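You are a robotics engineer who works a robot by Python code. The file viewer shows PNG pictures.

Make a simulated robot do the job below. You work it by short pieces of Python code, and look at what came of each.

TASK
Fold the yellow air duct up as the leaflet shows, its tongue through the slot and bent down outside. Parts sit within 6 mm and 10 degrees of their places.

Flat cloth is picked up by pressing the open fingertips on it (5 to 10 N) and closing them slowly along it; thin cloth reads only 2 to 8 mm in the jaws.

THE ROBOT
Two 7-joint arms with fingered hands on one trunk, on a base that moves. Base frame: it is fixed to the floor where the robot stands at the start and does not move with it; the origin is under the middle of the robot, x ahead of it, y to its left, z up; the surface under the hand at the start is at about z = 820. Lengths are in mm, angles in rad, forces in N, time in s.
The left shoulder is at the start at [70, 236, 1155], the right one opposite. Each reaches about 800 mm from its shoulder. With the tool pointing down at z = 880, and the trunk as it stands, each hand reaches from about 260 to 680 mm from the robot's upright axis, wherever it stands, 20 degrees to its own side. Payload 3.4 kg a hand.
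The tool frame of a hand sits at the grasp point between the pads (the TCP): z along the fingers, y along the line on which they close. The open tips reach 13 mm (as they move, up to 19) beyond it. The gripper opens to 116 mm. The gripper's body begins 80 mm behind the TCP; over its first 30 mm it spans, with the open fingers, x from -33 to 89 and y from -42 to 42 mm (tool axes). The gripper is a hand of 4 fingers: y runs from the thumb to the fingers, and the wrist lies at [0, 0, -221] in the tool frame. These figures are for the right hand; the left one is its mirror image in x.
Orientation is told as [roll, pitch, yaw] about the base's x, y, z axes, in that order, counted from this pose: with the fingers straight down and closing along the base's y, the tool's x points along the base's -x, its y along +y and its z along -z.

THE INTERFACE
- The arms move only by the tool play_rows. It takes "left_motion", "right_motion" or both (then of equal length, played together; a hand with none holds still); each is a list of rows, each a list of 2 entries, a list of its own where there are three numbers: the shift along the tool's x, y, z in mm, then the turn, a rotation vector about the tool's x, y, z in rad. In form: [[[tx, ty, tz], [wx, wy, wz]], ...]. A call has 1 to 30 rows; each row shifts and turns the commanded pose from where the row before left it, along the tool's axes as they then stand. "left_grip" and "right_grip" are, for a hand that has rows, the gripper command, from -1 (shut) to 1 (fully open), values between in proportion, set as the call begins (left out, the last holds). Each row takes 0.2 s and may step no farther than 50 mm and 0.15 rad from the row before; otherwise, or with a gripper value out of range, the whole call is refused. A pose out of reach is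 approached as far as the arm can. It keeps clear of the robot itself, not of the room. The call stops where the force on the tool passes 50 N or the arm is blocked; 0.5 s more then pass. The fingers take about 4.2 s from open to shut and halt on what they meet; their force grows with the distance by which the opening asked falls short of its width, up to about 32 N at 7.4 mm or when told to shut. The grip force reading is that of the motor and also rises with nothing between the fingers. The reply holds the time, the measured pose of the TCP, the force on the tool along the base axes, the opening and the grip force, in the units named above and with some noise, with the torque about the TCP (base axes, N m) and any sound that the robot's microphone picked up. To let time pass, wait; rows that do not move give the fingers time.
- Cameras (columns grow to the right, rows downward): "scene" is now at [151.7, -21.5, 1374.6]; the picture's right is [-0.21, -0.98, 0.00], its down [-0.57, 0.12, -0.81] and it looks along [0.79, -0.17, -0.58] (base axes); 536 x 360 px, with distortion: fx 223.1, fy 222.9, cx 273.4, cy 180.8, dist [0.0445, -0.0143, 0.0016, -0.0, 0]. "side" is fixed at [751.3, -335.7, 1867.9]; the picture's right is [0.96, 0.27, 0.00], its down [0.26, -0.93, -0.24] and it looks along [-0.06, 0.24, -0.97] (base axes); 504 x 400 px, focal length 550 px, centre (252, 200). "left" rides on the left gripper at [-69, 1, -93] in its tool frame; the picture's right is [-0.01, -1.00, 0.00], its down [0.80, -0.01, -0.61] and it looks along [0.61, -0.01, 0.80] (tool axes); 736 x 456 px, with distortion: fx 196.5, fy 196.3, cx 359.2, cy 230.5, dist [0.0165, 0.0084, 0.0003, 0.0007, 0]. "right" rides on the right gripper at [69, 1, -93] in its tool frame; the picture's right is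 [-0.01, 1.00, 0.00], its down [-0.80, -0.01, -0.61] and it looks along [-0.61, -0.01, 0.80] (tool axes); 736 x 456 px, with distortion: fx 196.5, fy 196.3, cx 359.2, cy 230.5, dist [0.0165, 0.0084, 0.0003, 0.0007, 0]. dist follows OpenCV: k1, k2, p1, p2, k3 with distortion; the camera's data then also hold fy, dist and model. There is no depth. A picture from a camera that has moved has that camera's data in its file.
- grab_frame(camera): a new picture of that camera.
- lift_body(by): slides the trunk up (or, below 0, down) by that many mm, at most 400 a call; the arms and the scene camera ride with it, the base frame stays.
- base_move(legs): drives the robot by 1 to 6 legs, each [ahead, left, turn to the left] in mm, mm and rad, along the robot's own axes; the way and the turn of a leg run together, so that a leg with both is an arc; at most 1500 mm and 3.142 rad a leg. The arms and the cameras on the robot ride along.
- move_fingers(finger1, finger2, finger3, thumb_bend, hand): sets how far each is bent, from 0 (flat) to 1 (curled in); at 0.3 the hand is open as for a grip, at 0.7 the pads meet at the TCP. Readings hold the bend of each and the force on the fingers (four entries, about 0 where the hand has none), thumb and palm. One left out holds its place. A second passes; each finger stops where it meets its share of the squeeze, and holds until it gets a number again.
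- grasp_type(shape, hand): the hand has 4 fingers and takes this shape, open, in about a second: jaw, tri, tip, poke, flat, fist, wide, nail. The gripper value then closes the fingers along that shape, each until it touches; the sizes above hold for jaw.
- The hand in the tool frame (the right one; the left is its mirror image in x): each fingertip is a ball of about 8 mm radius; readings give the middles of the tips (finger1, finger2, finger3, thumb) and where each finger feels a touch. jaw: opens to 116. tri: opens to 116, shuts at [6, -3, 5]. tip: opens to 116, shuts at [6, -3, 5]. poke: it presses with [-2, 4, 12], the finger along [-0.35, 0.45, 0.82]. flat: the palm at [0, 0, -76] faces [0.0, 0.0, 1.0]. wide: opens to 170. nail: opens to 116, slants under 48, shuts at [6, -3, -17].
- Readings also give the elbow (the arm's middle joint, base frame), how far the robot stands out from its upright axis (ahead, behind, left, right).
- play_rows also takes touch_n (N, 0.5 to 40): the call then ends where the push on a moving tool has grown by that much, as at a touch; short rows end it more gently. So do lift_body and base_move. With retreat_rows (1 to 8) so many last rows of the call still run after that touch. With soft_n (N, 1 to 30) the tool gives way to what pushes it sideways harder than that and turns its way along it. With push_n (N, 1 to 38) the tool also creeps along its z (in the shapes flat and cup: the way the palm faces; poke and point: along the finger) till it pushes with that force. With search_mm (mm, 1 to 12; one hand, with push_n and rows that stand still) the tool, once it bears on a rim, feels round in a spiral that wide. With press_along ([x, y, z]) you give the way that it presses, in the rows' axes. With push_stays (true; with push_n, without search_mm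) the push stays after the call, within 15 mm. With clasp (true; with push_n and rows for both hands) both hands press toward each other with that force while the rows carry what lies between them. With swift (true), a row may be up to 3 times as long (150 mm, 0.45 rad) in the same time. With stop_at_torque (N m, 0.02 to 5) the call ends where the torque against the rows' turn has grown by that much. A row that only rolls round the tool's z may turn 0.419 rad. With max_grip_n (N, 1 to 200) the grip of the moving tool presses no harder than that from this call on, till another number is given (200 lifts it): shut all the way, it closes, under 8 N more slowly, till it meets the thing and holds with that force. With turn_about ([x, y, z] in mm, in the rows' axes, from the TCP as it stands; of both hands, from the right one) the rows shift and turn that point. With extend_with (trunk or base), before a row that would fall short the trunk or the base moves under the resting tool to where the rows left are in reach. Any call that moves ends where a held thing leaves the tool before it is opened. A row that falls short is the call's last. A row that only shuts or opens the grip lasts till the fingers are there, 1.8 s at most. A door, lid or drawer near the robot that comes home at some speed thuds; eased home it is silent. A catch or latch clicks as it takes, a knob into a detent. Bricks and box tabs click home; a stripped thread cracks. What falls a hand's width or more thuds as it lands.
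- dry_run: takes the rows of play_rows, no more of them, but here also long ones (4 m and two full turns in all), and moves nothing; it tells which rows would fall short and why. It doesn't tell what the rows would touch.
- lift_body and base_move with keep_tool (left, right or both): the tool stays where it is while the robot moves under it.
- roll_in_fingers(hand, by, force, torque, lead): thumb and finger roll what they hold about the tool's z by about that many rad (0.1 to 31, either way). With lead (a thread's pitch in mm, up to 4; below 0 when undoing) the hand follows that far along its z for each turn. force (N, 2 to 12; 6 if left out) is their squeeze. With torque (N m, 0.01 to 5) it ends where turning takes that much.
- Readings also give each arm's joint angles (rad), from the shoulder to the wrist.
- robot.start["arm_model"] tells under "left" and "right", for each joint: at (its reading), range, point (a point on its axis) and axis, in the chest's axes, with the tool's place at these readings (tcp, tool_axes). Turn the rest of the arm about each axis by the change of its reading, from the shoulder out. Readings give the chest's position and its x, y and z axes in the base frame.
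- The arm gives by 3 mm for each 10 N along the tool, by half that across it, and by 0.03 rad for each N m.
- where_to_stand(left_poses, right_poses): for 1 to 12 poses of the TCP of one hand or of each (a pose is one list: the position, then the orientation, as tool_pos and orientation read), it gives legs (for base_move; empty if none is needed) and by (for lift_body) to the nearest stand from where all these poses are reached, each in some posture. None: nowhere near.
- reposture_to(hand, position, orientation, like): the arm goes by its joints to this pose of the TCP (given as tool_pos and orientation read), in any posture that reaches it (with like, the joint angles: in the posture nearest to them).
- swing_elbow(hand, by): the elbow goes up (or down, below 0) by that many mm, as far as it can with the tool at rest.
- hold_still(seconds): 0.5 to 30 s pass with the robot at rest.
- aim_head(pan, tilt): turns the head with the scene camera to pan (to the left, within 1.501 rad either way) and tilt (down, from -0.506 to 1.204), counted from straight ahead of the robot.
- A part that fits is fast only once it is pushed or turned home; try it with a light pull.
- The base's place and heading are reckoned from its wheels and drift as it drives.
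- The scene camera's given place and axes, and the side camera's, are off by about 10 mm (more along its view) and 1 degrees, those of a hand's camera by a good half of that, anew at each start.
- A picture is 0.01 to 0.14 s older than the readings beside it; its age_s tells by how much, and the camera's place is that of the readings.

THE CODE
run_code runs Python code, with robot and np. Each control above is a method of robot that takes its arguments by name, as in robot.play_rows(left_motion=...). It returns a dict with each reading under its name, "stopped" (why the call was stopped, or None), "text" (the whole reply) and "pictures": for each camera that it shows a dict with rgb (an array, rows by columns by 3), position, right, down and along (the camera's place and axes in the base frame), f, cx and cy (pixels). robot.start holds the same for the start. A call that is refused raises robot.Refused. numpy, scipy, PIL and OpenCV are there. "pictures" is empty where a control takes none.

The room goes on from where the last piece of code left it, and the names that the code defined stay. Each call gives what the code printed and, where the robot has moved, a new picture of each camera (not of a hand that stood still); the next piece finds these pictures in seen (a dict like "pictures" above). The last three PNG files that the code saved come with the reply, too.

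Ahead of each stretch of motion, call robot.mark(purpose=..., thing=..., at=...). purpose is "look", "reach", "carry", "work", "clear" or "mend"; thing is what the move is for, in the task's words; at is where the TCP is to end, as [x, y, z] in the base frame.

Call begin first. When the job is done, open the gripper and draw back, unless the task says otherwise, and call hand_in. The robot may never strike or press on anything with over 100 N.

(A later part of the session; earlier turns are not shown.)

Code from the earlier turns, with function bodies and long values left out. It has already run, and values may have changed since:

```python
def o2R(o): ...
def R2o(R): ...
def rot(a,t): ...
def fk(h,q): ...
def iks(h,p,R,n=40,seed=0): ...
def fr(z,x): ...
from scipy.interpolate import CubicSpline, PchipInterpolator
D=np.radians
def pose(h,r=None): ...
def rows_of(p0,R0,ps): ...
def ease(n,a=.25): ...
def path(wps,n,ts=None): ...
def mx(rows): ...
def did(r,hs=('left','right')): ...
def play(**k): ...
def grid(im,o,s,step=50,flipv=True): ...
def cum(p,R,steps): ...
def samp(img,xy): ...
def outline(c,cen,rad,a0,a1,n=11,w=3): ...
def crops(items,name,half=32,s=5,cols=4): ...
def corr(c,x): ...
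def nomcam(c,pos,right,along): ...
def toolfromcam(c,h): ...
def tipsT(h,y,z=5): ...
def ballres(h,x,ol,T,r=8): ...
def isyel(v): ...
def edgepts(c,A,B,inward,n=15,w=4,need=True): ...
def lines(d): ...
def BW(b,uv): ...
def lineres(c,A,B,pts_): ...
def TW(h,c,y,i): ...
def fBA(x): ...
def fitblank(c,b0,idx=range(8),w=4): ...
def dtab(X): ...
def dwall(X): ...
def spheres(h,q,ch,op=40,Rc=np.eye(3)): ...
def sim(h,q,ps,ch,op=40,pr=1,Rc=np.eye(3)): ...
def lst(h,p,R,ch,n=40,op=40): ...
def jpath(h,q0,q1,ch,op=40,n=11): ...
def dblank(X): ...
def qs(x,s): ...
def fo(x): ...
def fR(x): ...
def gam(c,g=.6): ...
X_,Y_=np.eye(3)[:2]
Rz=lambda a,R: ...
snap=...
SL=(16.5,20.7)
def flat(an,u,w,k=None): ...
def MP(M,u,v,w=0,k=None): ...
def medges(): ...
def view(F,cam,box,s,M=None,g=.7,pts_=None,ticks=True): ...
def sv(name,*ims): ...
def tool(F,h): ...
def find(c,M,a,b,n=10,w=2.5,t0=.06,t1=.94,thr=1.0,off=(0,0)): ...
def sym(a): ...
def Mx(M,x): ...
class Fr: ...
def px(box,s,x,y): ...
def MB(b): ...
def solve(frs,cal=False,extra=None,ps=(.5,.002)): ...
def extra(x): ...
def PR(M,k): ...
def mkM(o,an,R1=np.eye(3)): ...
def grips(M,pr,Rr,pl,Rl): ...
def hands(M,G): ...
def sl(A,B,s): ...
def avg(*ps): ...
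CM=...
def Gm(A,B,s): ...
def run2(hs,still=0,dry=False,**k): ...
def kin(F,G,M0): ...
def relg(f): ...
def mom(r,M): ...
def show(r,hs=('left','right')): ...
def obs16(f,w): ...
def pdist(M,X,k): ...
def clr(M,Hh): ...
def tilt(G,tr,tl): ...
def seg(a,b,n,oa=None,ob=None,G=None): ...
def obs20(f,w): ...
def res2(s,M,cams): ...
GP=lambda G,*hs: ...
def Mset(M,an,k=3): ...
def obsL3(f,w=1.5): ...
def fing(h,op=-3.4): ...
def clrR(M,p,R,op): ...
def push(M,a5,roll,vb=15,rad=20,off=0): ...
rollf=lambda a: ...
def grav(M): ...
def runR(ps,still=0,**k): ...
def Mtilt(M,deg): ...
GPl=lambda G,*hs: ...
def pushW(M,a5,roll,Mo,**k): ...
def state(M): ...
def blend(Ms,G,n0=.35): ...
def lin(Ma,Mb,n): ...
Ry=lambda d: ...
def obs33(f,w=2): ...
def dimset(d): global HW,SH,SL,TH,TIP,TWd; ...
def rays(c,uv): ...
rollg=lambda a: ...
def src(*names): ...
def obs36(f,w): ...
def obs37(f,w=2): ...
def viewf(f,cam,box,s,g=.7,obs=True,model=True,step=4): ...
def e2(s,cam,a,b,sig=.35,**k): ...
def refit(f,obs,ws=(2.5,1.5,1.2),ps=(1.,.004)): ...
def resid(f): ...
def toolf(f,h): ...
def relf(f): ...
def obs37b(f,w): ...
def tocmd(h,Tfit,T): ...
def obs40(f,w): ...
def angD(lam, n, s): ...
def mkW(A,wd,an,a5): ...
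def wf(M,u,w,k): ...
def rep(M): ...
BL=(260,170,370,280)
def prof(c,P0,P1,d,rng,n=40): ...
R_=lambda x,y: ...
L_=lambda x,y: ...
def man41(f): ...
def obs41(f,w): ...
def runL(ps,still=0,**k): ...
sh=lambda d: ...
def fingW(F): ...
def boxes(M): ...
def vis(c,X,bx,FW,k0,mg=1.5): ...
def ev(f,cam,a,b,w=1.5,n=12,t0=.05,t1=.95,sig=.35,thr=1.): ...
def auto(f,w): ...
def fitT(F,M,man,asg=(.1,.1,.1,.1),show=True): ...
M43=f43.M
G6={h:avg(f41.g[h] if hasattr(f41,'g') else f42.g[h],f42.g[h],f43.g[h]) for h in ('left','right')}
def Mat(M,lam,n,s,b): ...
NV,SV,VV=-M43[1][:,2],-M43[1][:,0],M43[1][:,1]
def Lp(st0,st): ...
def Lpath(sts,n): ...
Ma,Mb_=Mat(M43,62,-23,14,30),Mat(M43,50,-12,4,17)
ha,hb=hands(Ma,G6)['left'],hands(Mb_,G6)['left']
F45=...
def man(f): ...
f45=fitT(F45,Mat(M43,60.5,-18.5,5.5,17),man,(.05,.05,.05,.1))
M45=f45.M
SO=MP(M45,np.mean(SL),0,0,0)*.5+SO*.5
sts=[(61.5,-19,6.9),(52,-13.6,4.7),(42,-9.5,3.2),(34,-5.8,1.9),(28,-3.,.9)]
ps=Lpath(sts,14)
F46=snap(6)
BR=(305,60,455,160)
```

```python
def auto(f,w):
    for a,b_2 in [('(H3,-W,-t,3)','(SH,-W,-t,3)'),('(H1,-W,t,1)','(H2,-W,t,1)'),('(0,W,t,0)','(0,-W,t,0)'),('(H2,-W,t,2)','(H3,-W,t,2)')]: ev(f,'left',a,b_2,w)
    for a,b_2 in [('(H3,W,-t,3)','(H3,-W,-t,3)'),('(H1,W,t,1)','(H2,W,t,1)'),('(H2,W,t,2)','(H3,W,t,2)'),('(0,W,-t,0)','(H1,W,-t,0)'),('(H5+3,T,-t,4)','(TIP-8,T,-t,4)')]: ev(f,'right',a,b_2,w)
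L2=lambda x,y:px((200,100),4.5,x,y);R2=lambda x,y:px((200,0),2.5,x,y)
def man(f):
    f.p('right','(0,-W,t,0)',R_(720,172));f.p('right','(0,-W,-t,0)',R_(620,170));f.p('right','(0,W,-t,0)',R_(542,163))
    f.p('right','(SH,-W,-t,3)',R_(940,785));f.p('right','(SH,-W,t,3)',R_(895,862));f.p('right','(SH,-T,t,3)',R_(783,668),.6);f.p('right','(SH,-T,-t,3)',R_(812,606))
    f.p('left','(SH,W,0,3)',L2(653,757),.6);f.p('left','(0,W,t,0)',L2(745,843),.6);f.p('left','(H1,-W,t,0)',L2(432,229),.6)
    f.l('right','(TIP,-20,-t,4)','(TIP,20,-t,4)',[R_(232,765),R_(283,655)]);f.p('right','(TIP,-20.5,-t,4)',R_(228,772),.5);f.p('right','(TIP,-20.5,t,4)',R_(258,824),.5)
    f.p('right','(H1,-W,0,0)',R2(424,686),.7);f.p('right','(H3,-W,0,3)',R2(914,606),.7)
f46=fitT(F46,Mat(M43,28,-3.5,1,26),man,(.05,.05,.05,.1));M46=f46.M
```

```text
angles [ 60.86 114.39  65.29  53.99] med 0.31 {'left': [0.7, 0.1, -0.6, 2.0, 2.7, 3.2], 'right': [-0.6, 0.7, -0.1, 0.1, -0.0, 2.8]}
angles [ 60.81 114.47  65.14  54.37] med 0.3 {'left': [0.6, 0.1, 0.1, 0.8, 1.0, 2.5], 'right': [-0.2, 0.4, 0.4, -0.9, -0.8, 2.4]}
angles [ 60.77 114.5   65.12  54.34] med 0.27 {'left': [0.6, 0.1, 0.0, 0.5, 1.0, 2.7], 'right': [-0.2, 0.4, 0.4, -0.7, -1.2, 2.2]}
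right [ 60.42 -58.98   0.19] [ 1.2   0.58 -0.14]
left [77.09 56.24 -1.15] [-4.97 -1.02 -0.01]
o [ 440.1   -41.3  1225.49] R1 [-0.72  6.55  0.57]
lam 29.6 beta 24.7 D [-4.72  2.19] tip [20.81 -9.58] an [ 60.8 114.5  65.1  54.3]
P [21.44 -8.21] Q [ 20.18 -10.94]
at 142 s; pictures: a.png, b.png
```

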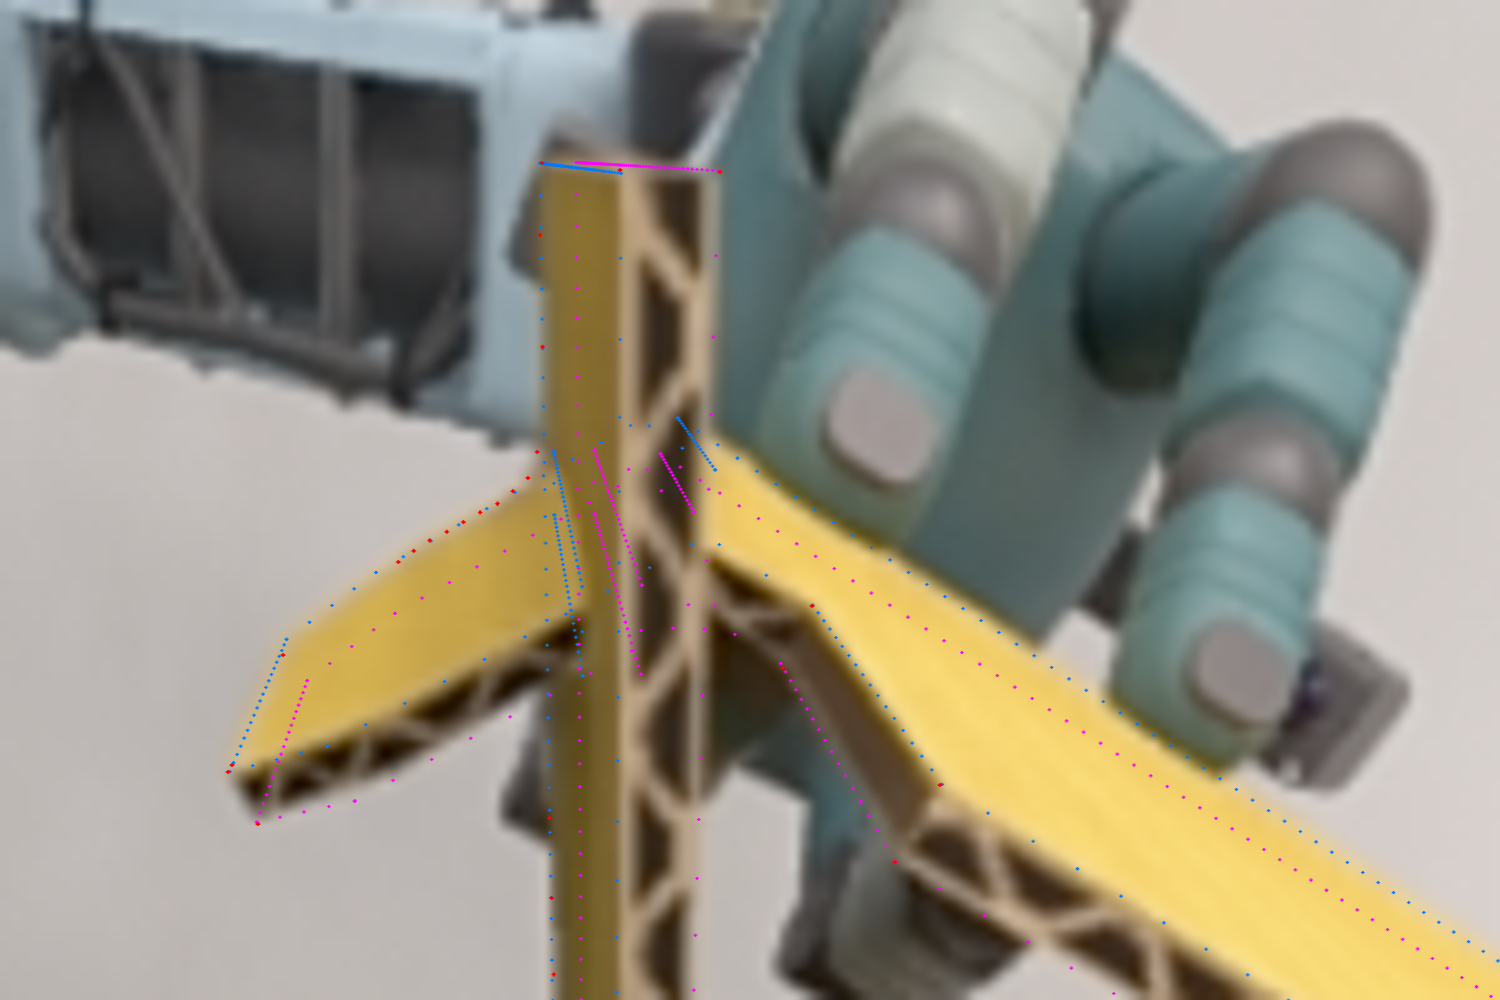

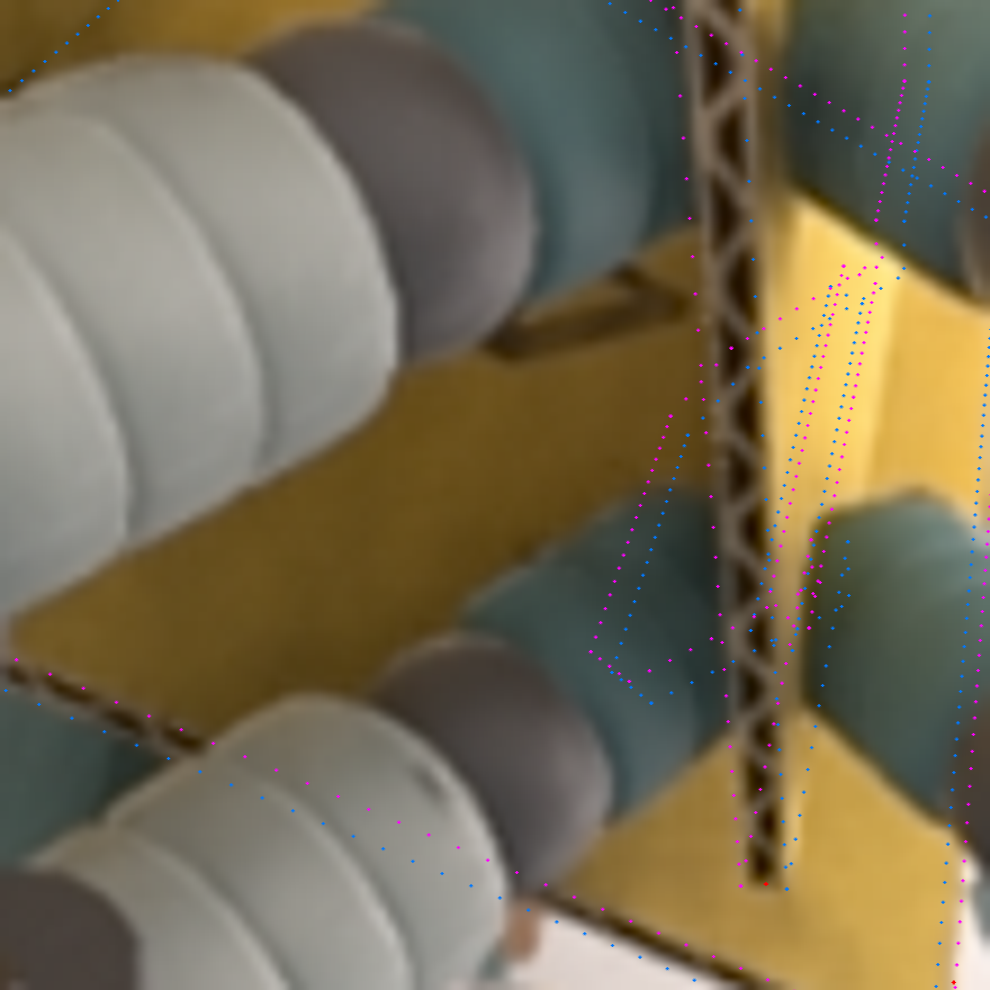

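```python
sts=[(29.6,-4.7,2.2),(26,-2.5,.8),(22,-.5,-.3),(18,1.7,-.5)]
ps=Lpath(sts,8);ps=[(p+Y_*.8*(i+1)/len(ps),R) for i,(p,R) in enumerate(ps)]
robot.mark(purpose='work',thing='push the tongue through the slot',at=ps[-1][0].tolist())
r=runL(ps,still=3)
F47=snap(6)
sv('a.png',view(F47,'right',BR,10));sv('b.png',view(F47,'left',(200,100,420,330),4.5));sv('c.png',view(F47,'right',(200,0,736,400),2.5))
```

```text
[1.14 0.03] every row is in reach
t 143.8 stopped None chest [1.8, -0.4, 1421.1]
  * left_mean force [-0.65, -0.23, -0.09]
  * right_mean force [0.77, -0.22, -0.08]
  * left joints allow a turn about the tool's z of [1.92, -5.585]
  * heard click
l tool_pos=[446.0, 16.0, 1293.6] orientation=[-1.489, -0.093, -0.003] contact_force=[-0.8, -0.1, 0.3] torque=[0.04, 0.32, -0.1] opening=0.0 finger forces=[24.1, 21.2, 24.3, 0.0, 16.7, 0.0] joint angles=[0.588, 0.794, -0.703, 1.881, -0.883, 0.883, -1.311] elbow=[204.2, 421.3, 1265.7]
off [ 0.36 -0.07 -0.89]
at 144 s; pictures: scene, left, side, a.png, b.png, c.png
```

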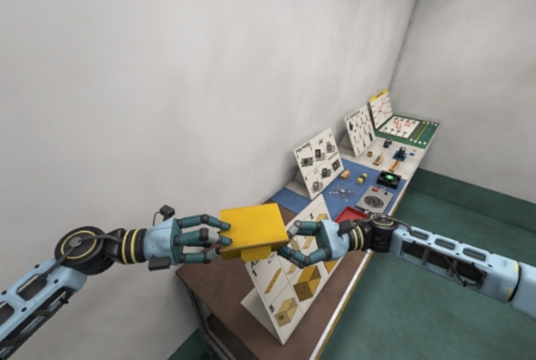

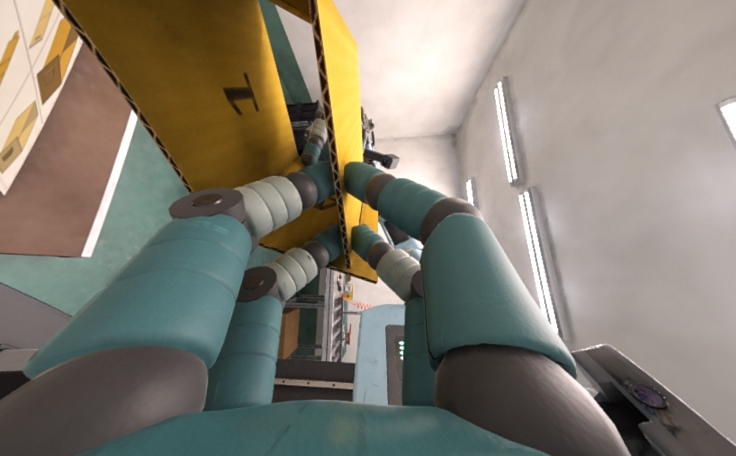

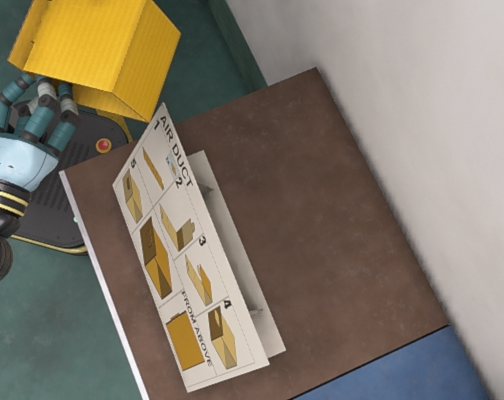

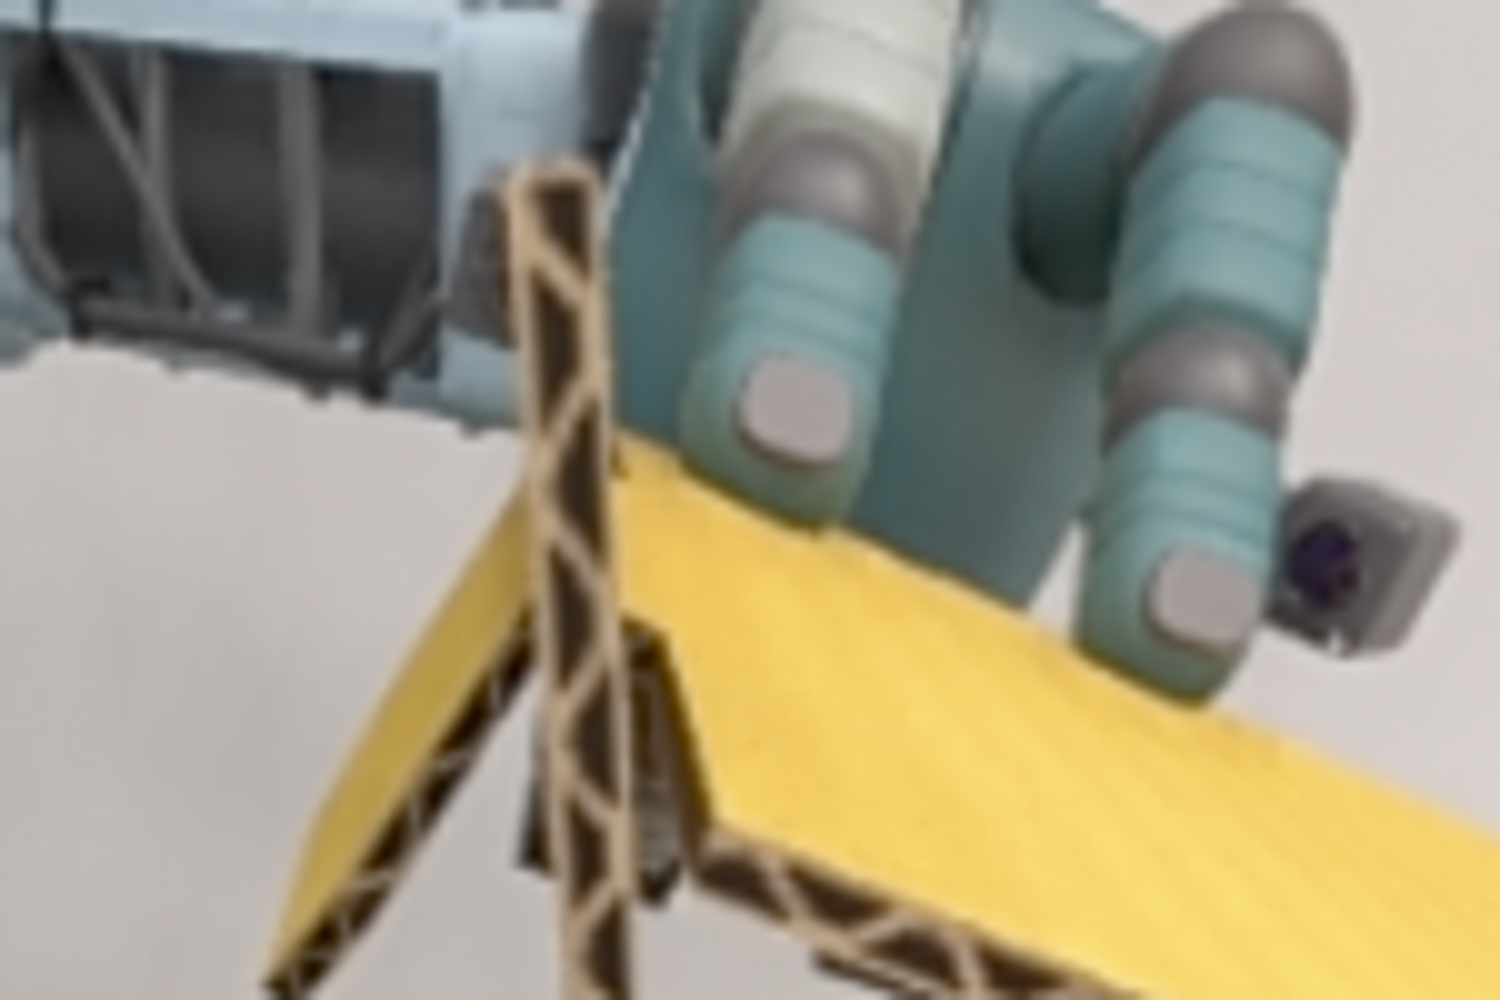

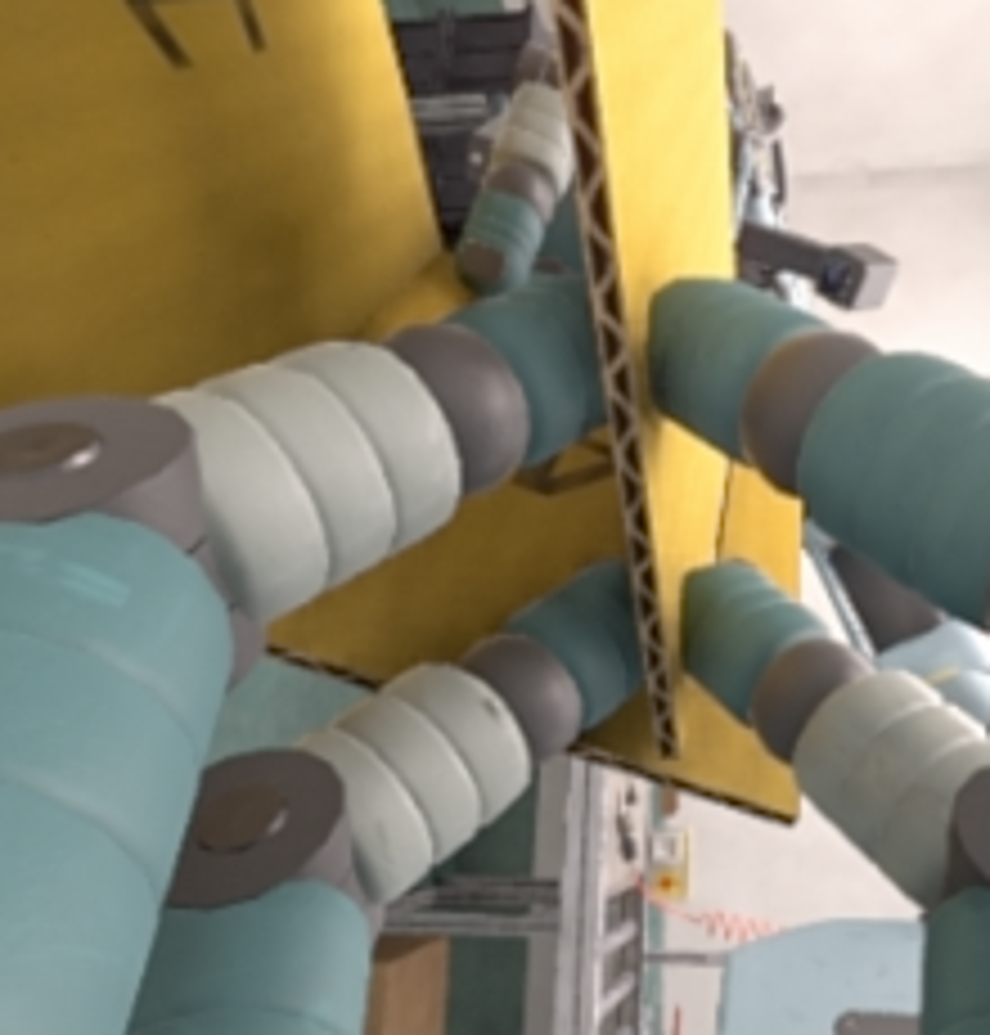

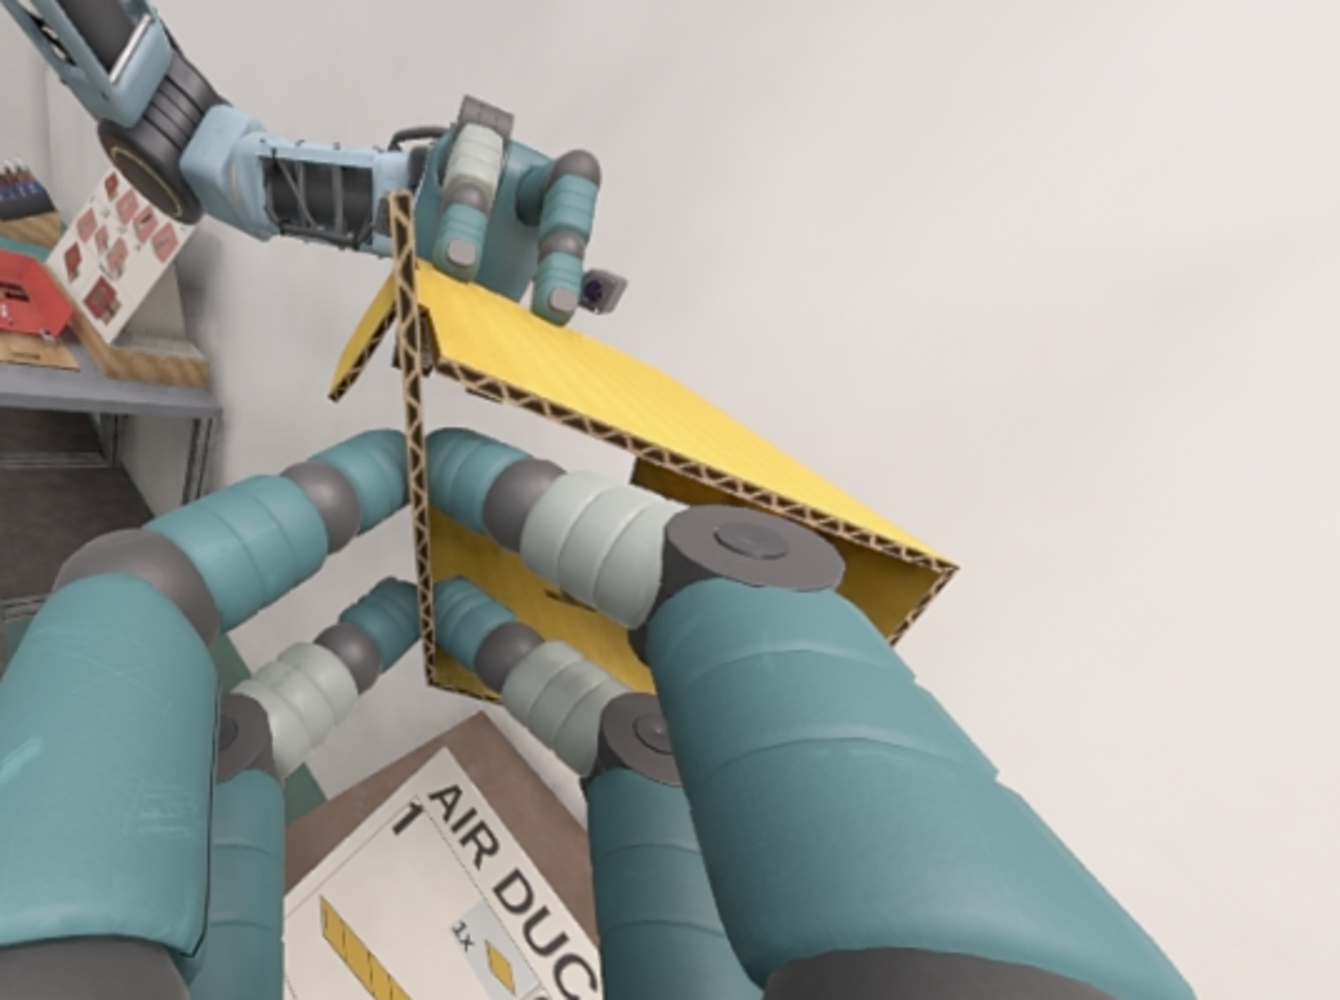

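```python
print(r['text'])
def man(f):
    f.p('right','(0,-W,t,0)',R_(603,172));f.p('right','(0,-W,-t,0)',R_(503,180))
    f.p('right','(SH,-W,-t,3)',R_(716,812));f.p('right','(SH,-W,t,3)',R_(682,889));f.p('right','(SH,-T,-t,3)',R_(668,634))
    f.p('left','(SH,W,0,3)',L2(668,757),.6);f.p('left','(0,W,t,0)',L2(798,818),.6);f.p('left','(H1,-W,t,0)',L2(443,250),.6)
    f.p('right','(TIP,-20.5,-t,4)',R_(263,985),.5)
    f.p('right','(H1,-W,0,0)',R2(431,685),.7);f.p('right','(H3,-W,0,3)',R2(952,568),.7);f.p('right','(H2,W,t,1)',R2(631,481),1)
f47=fitT(F47,Mat(M43,24,1,0,58),man,(.1,.1,.1,.1));M47=f47.M
mom(r,M47);print('prev');mom(F46['r'],M46)
sv('b.png',viewf(f47,'right',(300,50,620,300),4.5))
print(clr(M47,{h:toolf(f47,h) for h in ('left','right')}))
```

```text
t: 143.8
left_tool_pos: [446.0, 16.0, 1293.6]
left_orientation: [-1.489, -0.093, -0.003]
left_contact_force: [-0.8, -0.1, 0.3]
left_mean force: [-0.65, -0.23, -0.09]
left_torque: [0.04, 0.32, -0.1]
left_opening: 0.0
left_finger_force: 21.5
left_shape: jaw
left_bend: [0.7, 0.71, 0.71, 0.7]
left_finger forces: [24.1, 21.2, 24.3, 0.0, 16.7, 0.0]
left_fingertips: [[-18.8, 8.1, 3.2], [18.0, 5.3, 2.5], [18.3, -7.6, 4.3], [-18.6, -6.1, 3.7]]
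left_touch: [[-18.4, 2.4, 4.2], [18.5, 0.4, 2.4], [18.6, -2.6, 3.3], [-18.6, -0.1, 4.4]]
left_joint angles: [0.588, 0.794, -0.703, 1.881, -0.883, 0.883, -1.311]
left_elbow: [204.2, 421.3, 1265.7]
right_tool_pos: [427.7, -100.8, 1254.4]
right_orientation: [1.559, 1.182, -0.02]
right_contact_force: [1.0, 0.3, -0.1]
right_mean force: [0.77, -0.22, -0.08]
right_torque: [0.02, -0.29, -0.03]
right_opening: 1.2
right_finger_force: 22.0
right_shape: jaw
right_bend: [0.72, 0.7, 0.72, 0.69]
right_finger forces: [16.2, 25.4, 19.2, 0.0, 21.5, 0.0]
right_fingertips: [[19.3, 5.0, 2.2], [-19.4, 8.2, 4.2], [-19.3, -5.0, 4.0], [17.7, -6.6, 4.1]]
right_touch: [[18.0, 0.2, 3.3], [-18.9, 3.5, 3.9], [-17.5, -0.5, 3.4], [19.9, -3.5, 3.9]]
right_joint angles: [0.675, 1.134, -1.018, 1.827, -0.279, 0.944, 2.529]
right_elbow: [167.0, -474.4, 1324.3]
left joints allow a turn about the tool's z of: [1.92, -5.585]
trunk travel left (down, up): [-928.0, 12.0]
robot x, y, heading: [1.3, 3.3, -0.001]
stands out: [541.0, 263.0, 495.0, 546.0]
chest position: [1.8, -0.4, 1421.1]
chest axes: [[1.0, 0.0, -0.0024], [0.0, 1.0, 0.0004], [0.0024, -0.0004, 1.0]]
head pan, tilt: [-0.215, 0.621]
heard: click
angles [ 63.8  115.25  65.35  73.6 ] med 0.51 {'left': [-0.1, 0.6, -0.2, -0.9, 1.2, 1.2], 'right': [0.3, 0.3, -0.4, 1.6, 1.5, 1.3]}
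angles [ 63.99 115.06  65.38  74.07] med 0.25 {'left': [0.1, 0.5, 0.5, -0.2, 0.6, 1.8], 'right': [0.7, 0.1, 0.2, 0.5, 1.8, 2.9]}
angles [ 63.96 115.1   65.35  74.04] med 0.25 {'left': [0.1, 0.5, 0.4, -0.5, 1.2, 1.7], 'right': [0.6, 0.2, 0.2, 1.0, 1.8, 2.3]}
right [ 60.49 -58.96   0.19] [ 0.01  3.85 -0.13]
left [77.38 56.19 -1.24] [-4.59 -4.87 -0.8 ]
o [ 443.44  -40.2  1226.45] R1 [-0.05  0.01 -0.64]
lam 25.6 beta 48.4 D [1.04 0.88] tip [ 19.69 -20.16] an [ 64.  115.1  65.4  74. ]
P [ 20.81 -19.16] Q [ 18.56 -21.15]
moments mNm [[268.0, 268.0], [267.0, 275.0], [322.0, 319.0]] mean [268. 271. 320.] F [-0.71 -0.01 -0.  ]
prev
moments mNm [[85.0, 130.0], [331.0, 370.0], [184.0, 220.0]] mean [108. 350. 202.] F [1.42 1.87 1.98]
[ 4.25 -1.5   0.  ]
at 144 s; pictures: a.png, b.png
```

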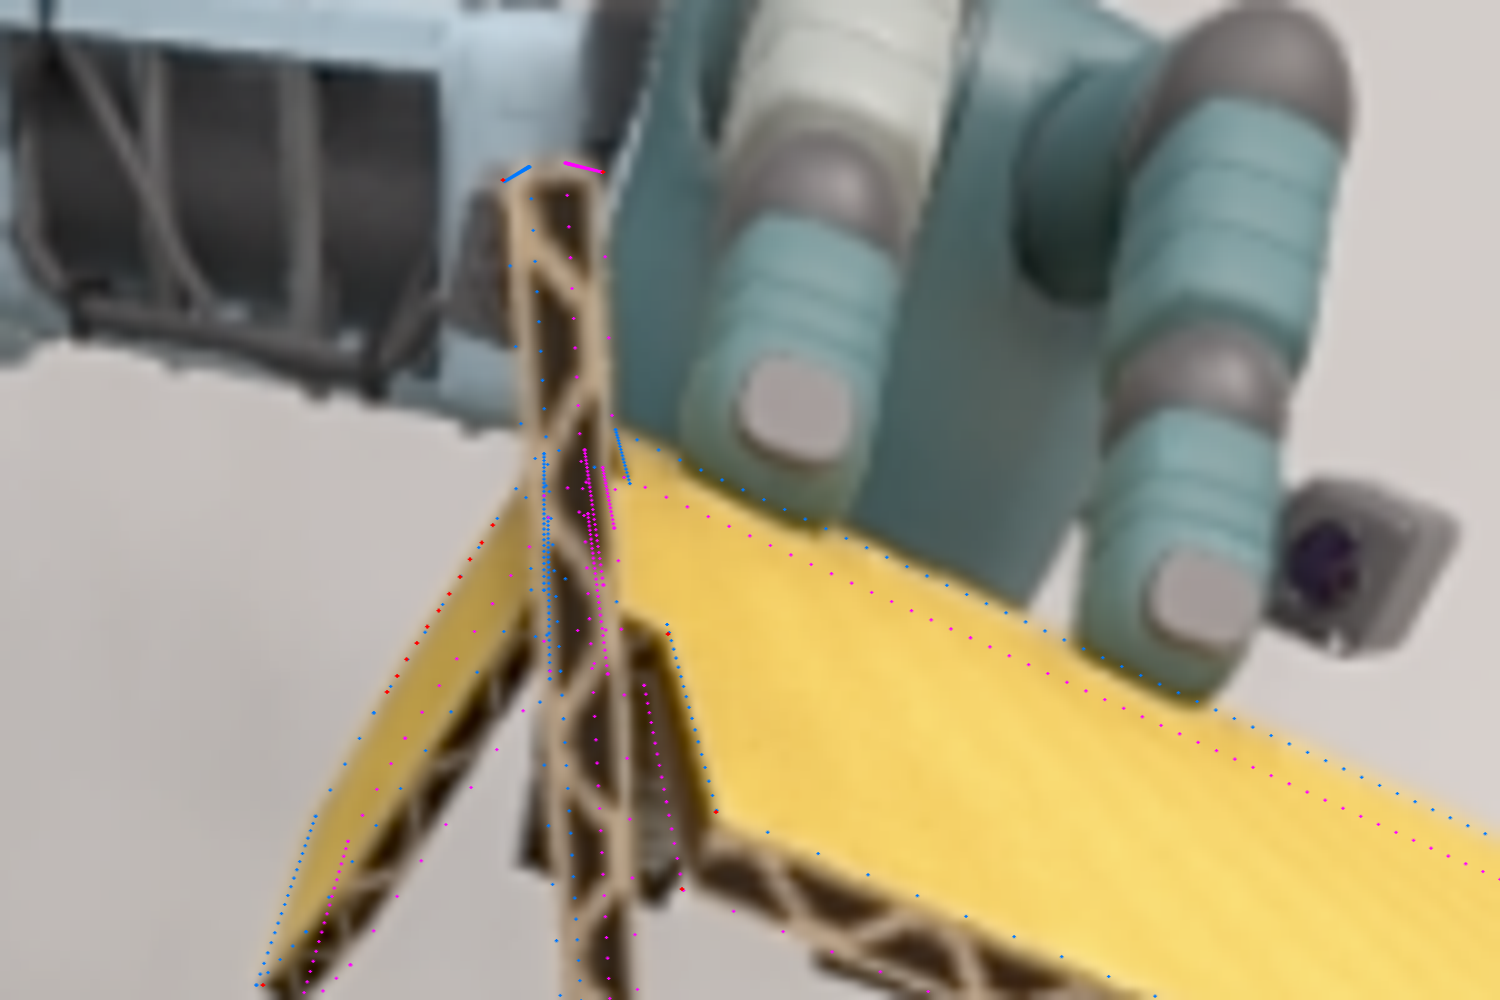

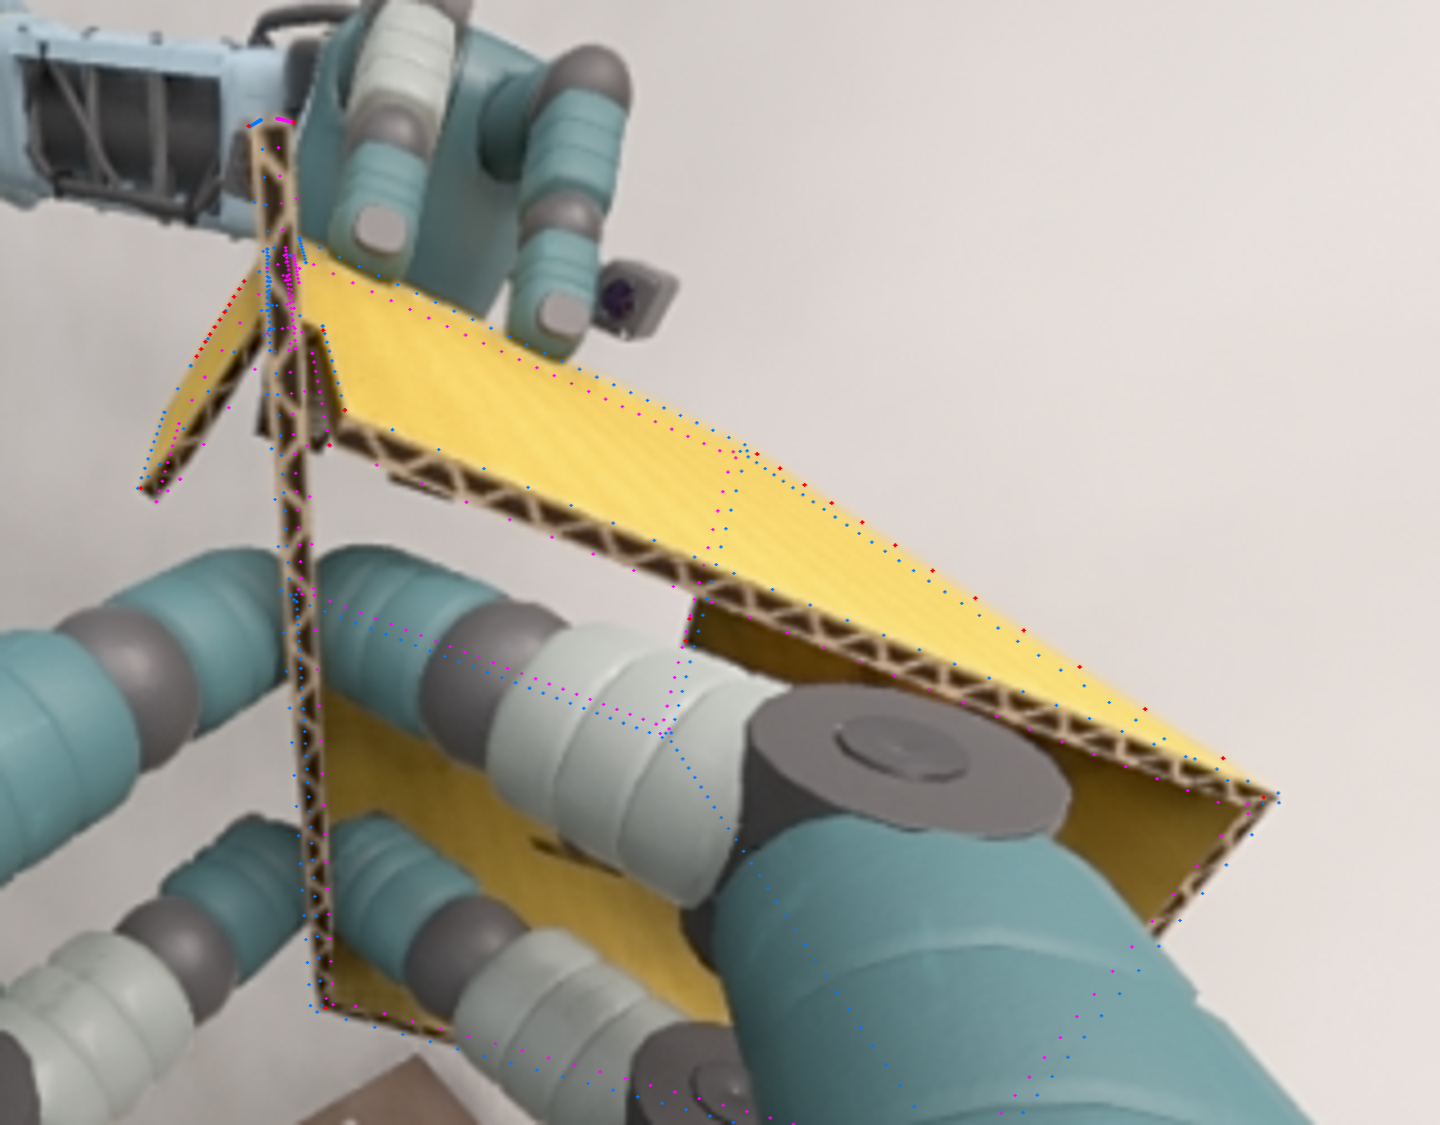

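```python
r=did(robot.hold_still(seconds=2))
F48=snap(6);mom(r,M47)
print([abs(F48[c]['rgbf']-F47[c]['rgbf']).max() for c in ('left','right')])
sv('a.png',view(F48,'right',BR,10))
```

```text
t 145.8 stopped None chest [1.8, -0.4, 1421.1]
  * left_mean force [-0.98, -0.38, 0.21]
  * right_mean force [1.03, 0.4, 0.19]
l tool_pos=[445.9, 16.0, 1293.6] orientation=[-1.489, -0.093, -0.003] contact_force=[-0.8, 0.1, 0.1] torque=[0.04, 0.32, -0.1] opening=0.0 finger forces=[23.8, 21.0, 23.9, 0.0, 16.7, 0.0] joint angles=[0.588, 0.794, -0.703, 1.881, -0.883, 0.883, -1.312] elbow=[204.2, 421.3, 1265.7]
r tool_pos=[427.6, -100.8, 1254.4] orientation=[1.559, 1.182, -0.02] contact_force=[0.8, 0.1, -0.3] torque=[0.02, -0.29, -0.03] opening=1.7 finger forces=[16.2, 24.7, 18.9, 0.1, 21.1, 0.0] joint angles=[0.674, 1.134, -1.018, 1.827, -0.279, 0.944, 2.529] elbow=[167.0, -474.4, 1324.3]
moments mNm [[257.0, 245.0], [226.0, 286.0], [306.0, 342.0]] mean [251. 256. 324.] F [-1.   -0.39  0.01]
[np.float64(85.83333333333333), np.float64(99.33333333333334)]
at 146 s; pictures: scene, side, a.png
```

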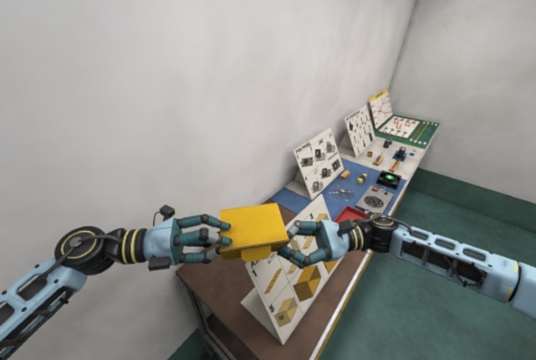

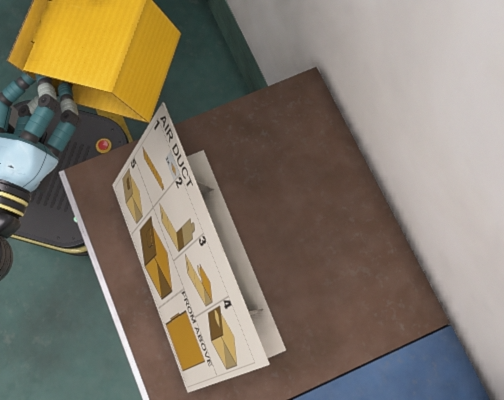

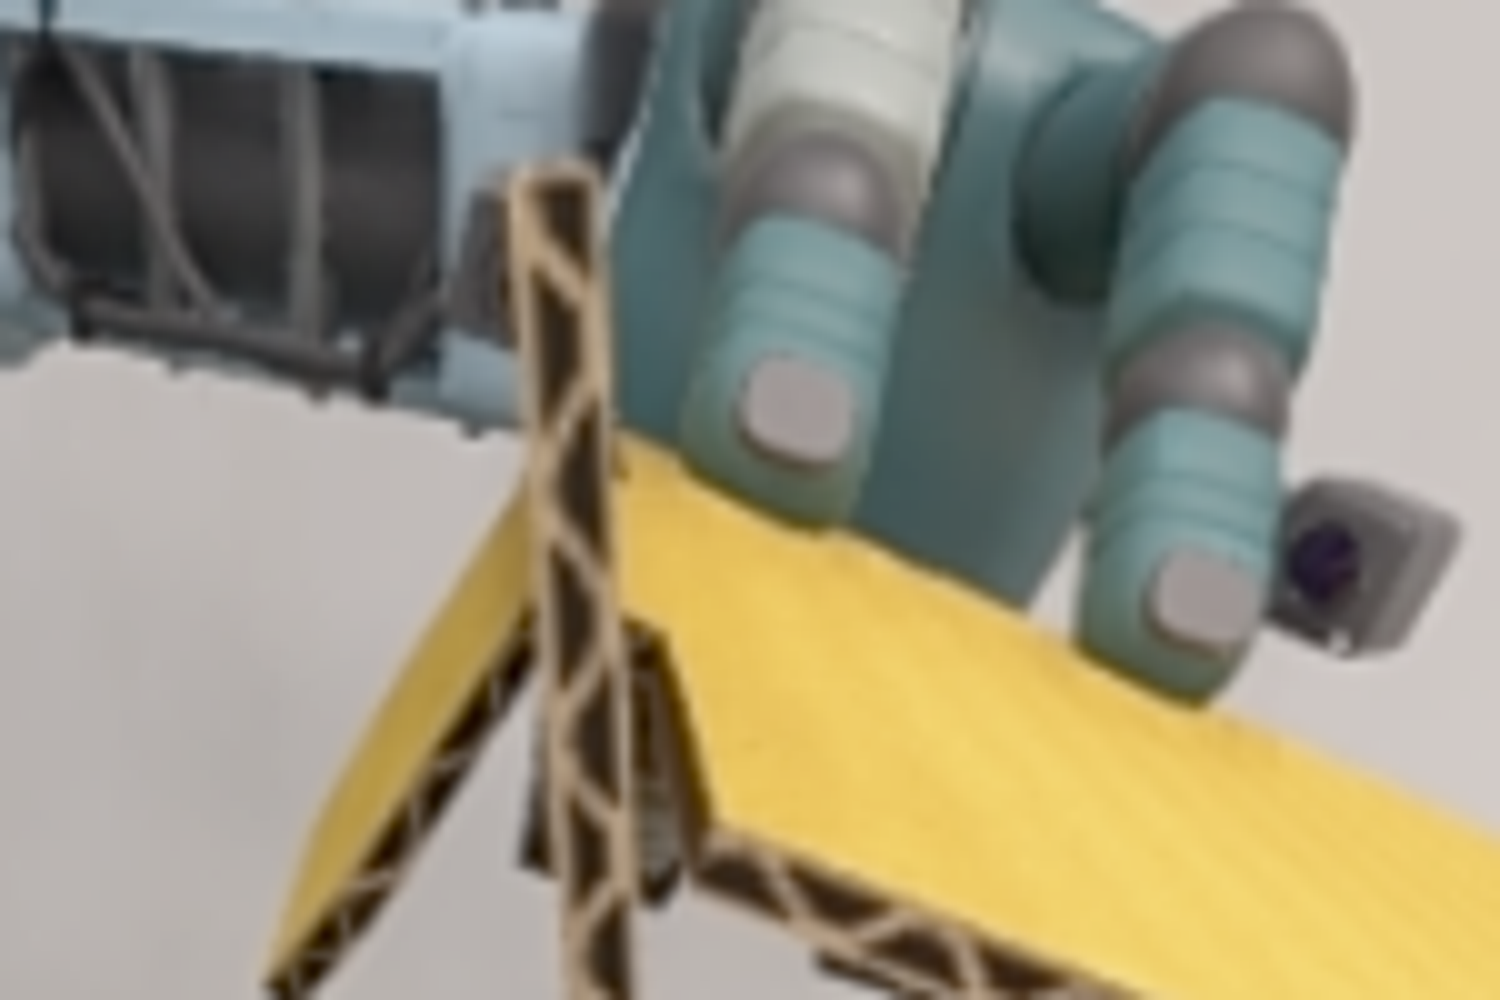

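```python
NV,SV,VV=-M47[1][:,2],-M47[1][:,0],M47[1][:,1];SO=MP(M47,np.mean(SL),0,0,0)
CL0=CM['left']
ps=[sh(np.array([-6.,.8])*s) for s in ease(6)]
robot.mark(purpose='mend',thing='ease the tongue back in the slot to square the duct',at=ps[-1][0].tolist())
r=runL(ps,still=3)
print({k:r[k] for k in ('right_torque','left_torque','right_finger forces')})
F49=snap(6)
sv('a.png',view(F49,'right',BR,10));sv('b.png',view(F49,'left',(200,100,420,330),4.5));sv('c.png',view(F49,'right',(200,0,736,400),2.5))
```

```text
[1.3 0. ] every row is in reach
t 147.7 stopped None chest [1.8, -0.4, 1421.1]
  * left_mean force [-2.83, -1.31, -0.1]
  * right_mean force [2.48, 1.43, 1.65]
  * left joints allow a turn about the tool's z of [1.92, -5.585]
l tool_pos=[449.8, 15.0, 1297.0] orientation=[-1.49, -0.091, -0.009] contact_force=[-2.7, -1.0, 0.4] torque=[0.07, 0.38, -0.27] opening=0.0 finger forces=[23.9, 20.3, 24.9, 0.0, 15.2, 0.1] joint angles=[0.609, 0.784, -0.705, 1.862, -0.881, 0.899, -1.304] elbow=[208.0, 419.8, 1267.8]
off [-0.88 -1.02 -0.84]
{'right_torque': [0.12, -0.28, -0.02], 'left_torque': [0.07, 0.38, -0.27], 'right_finger forces': [17.8, 24.6, 17.9, 0.0, 21.4, 0.0]}
at 148 s; pictures: scene, left, side, a.png, b.png, c.png
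```

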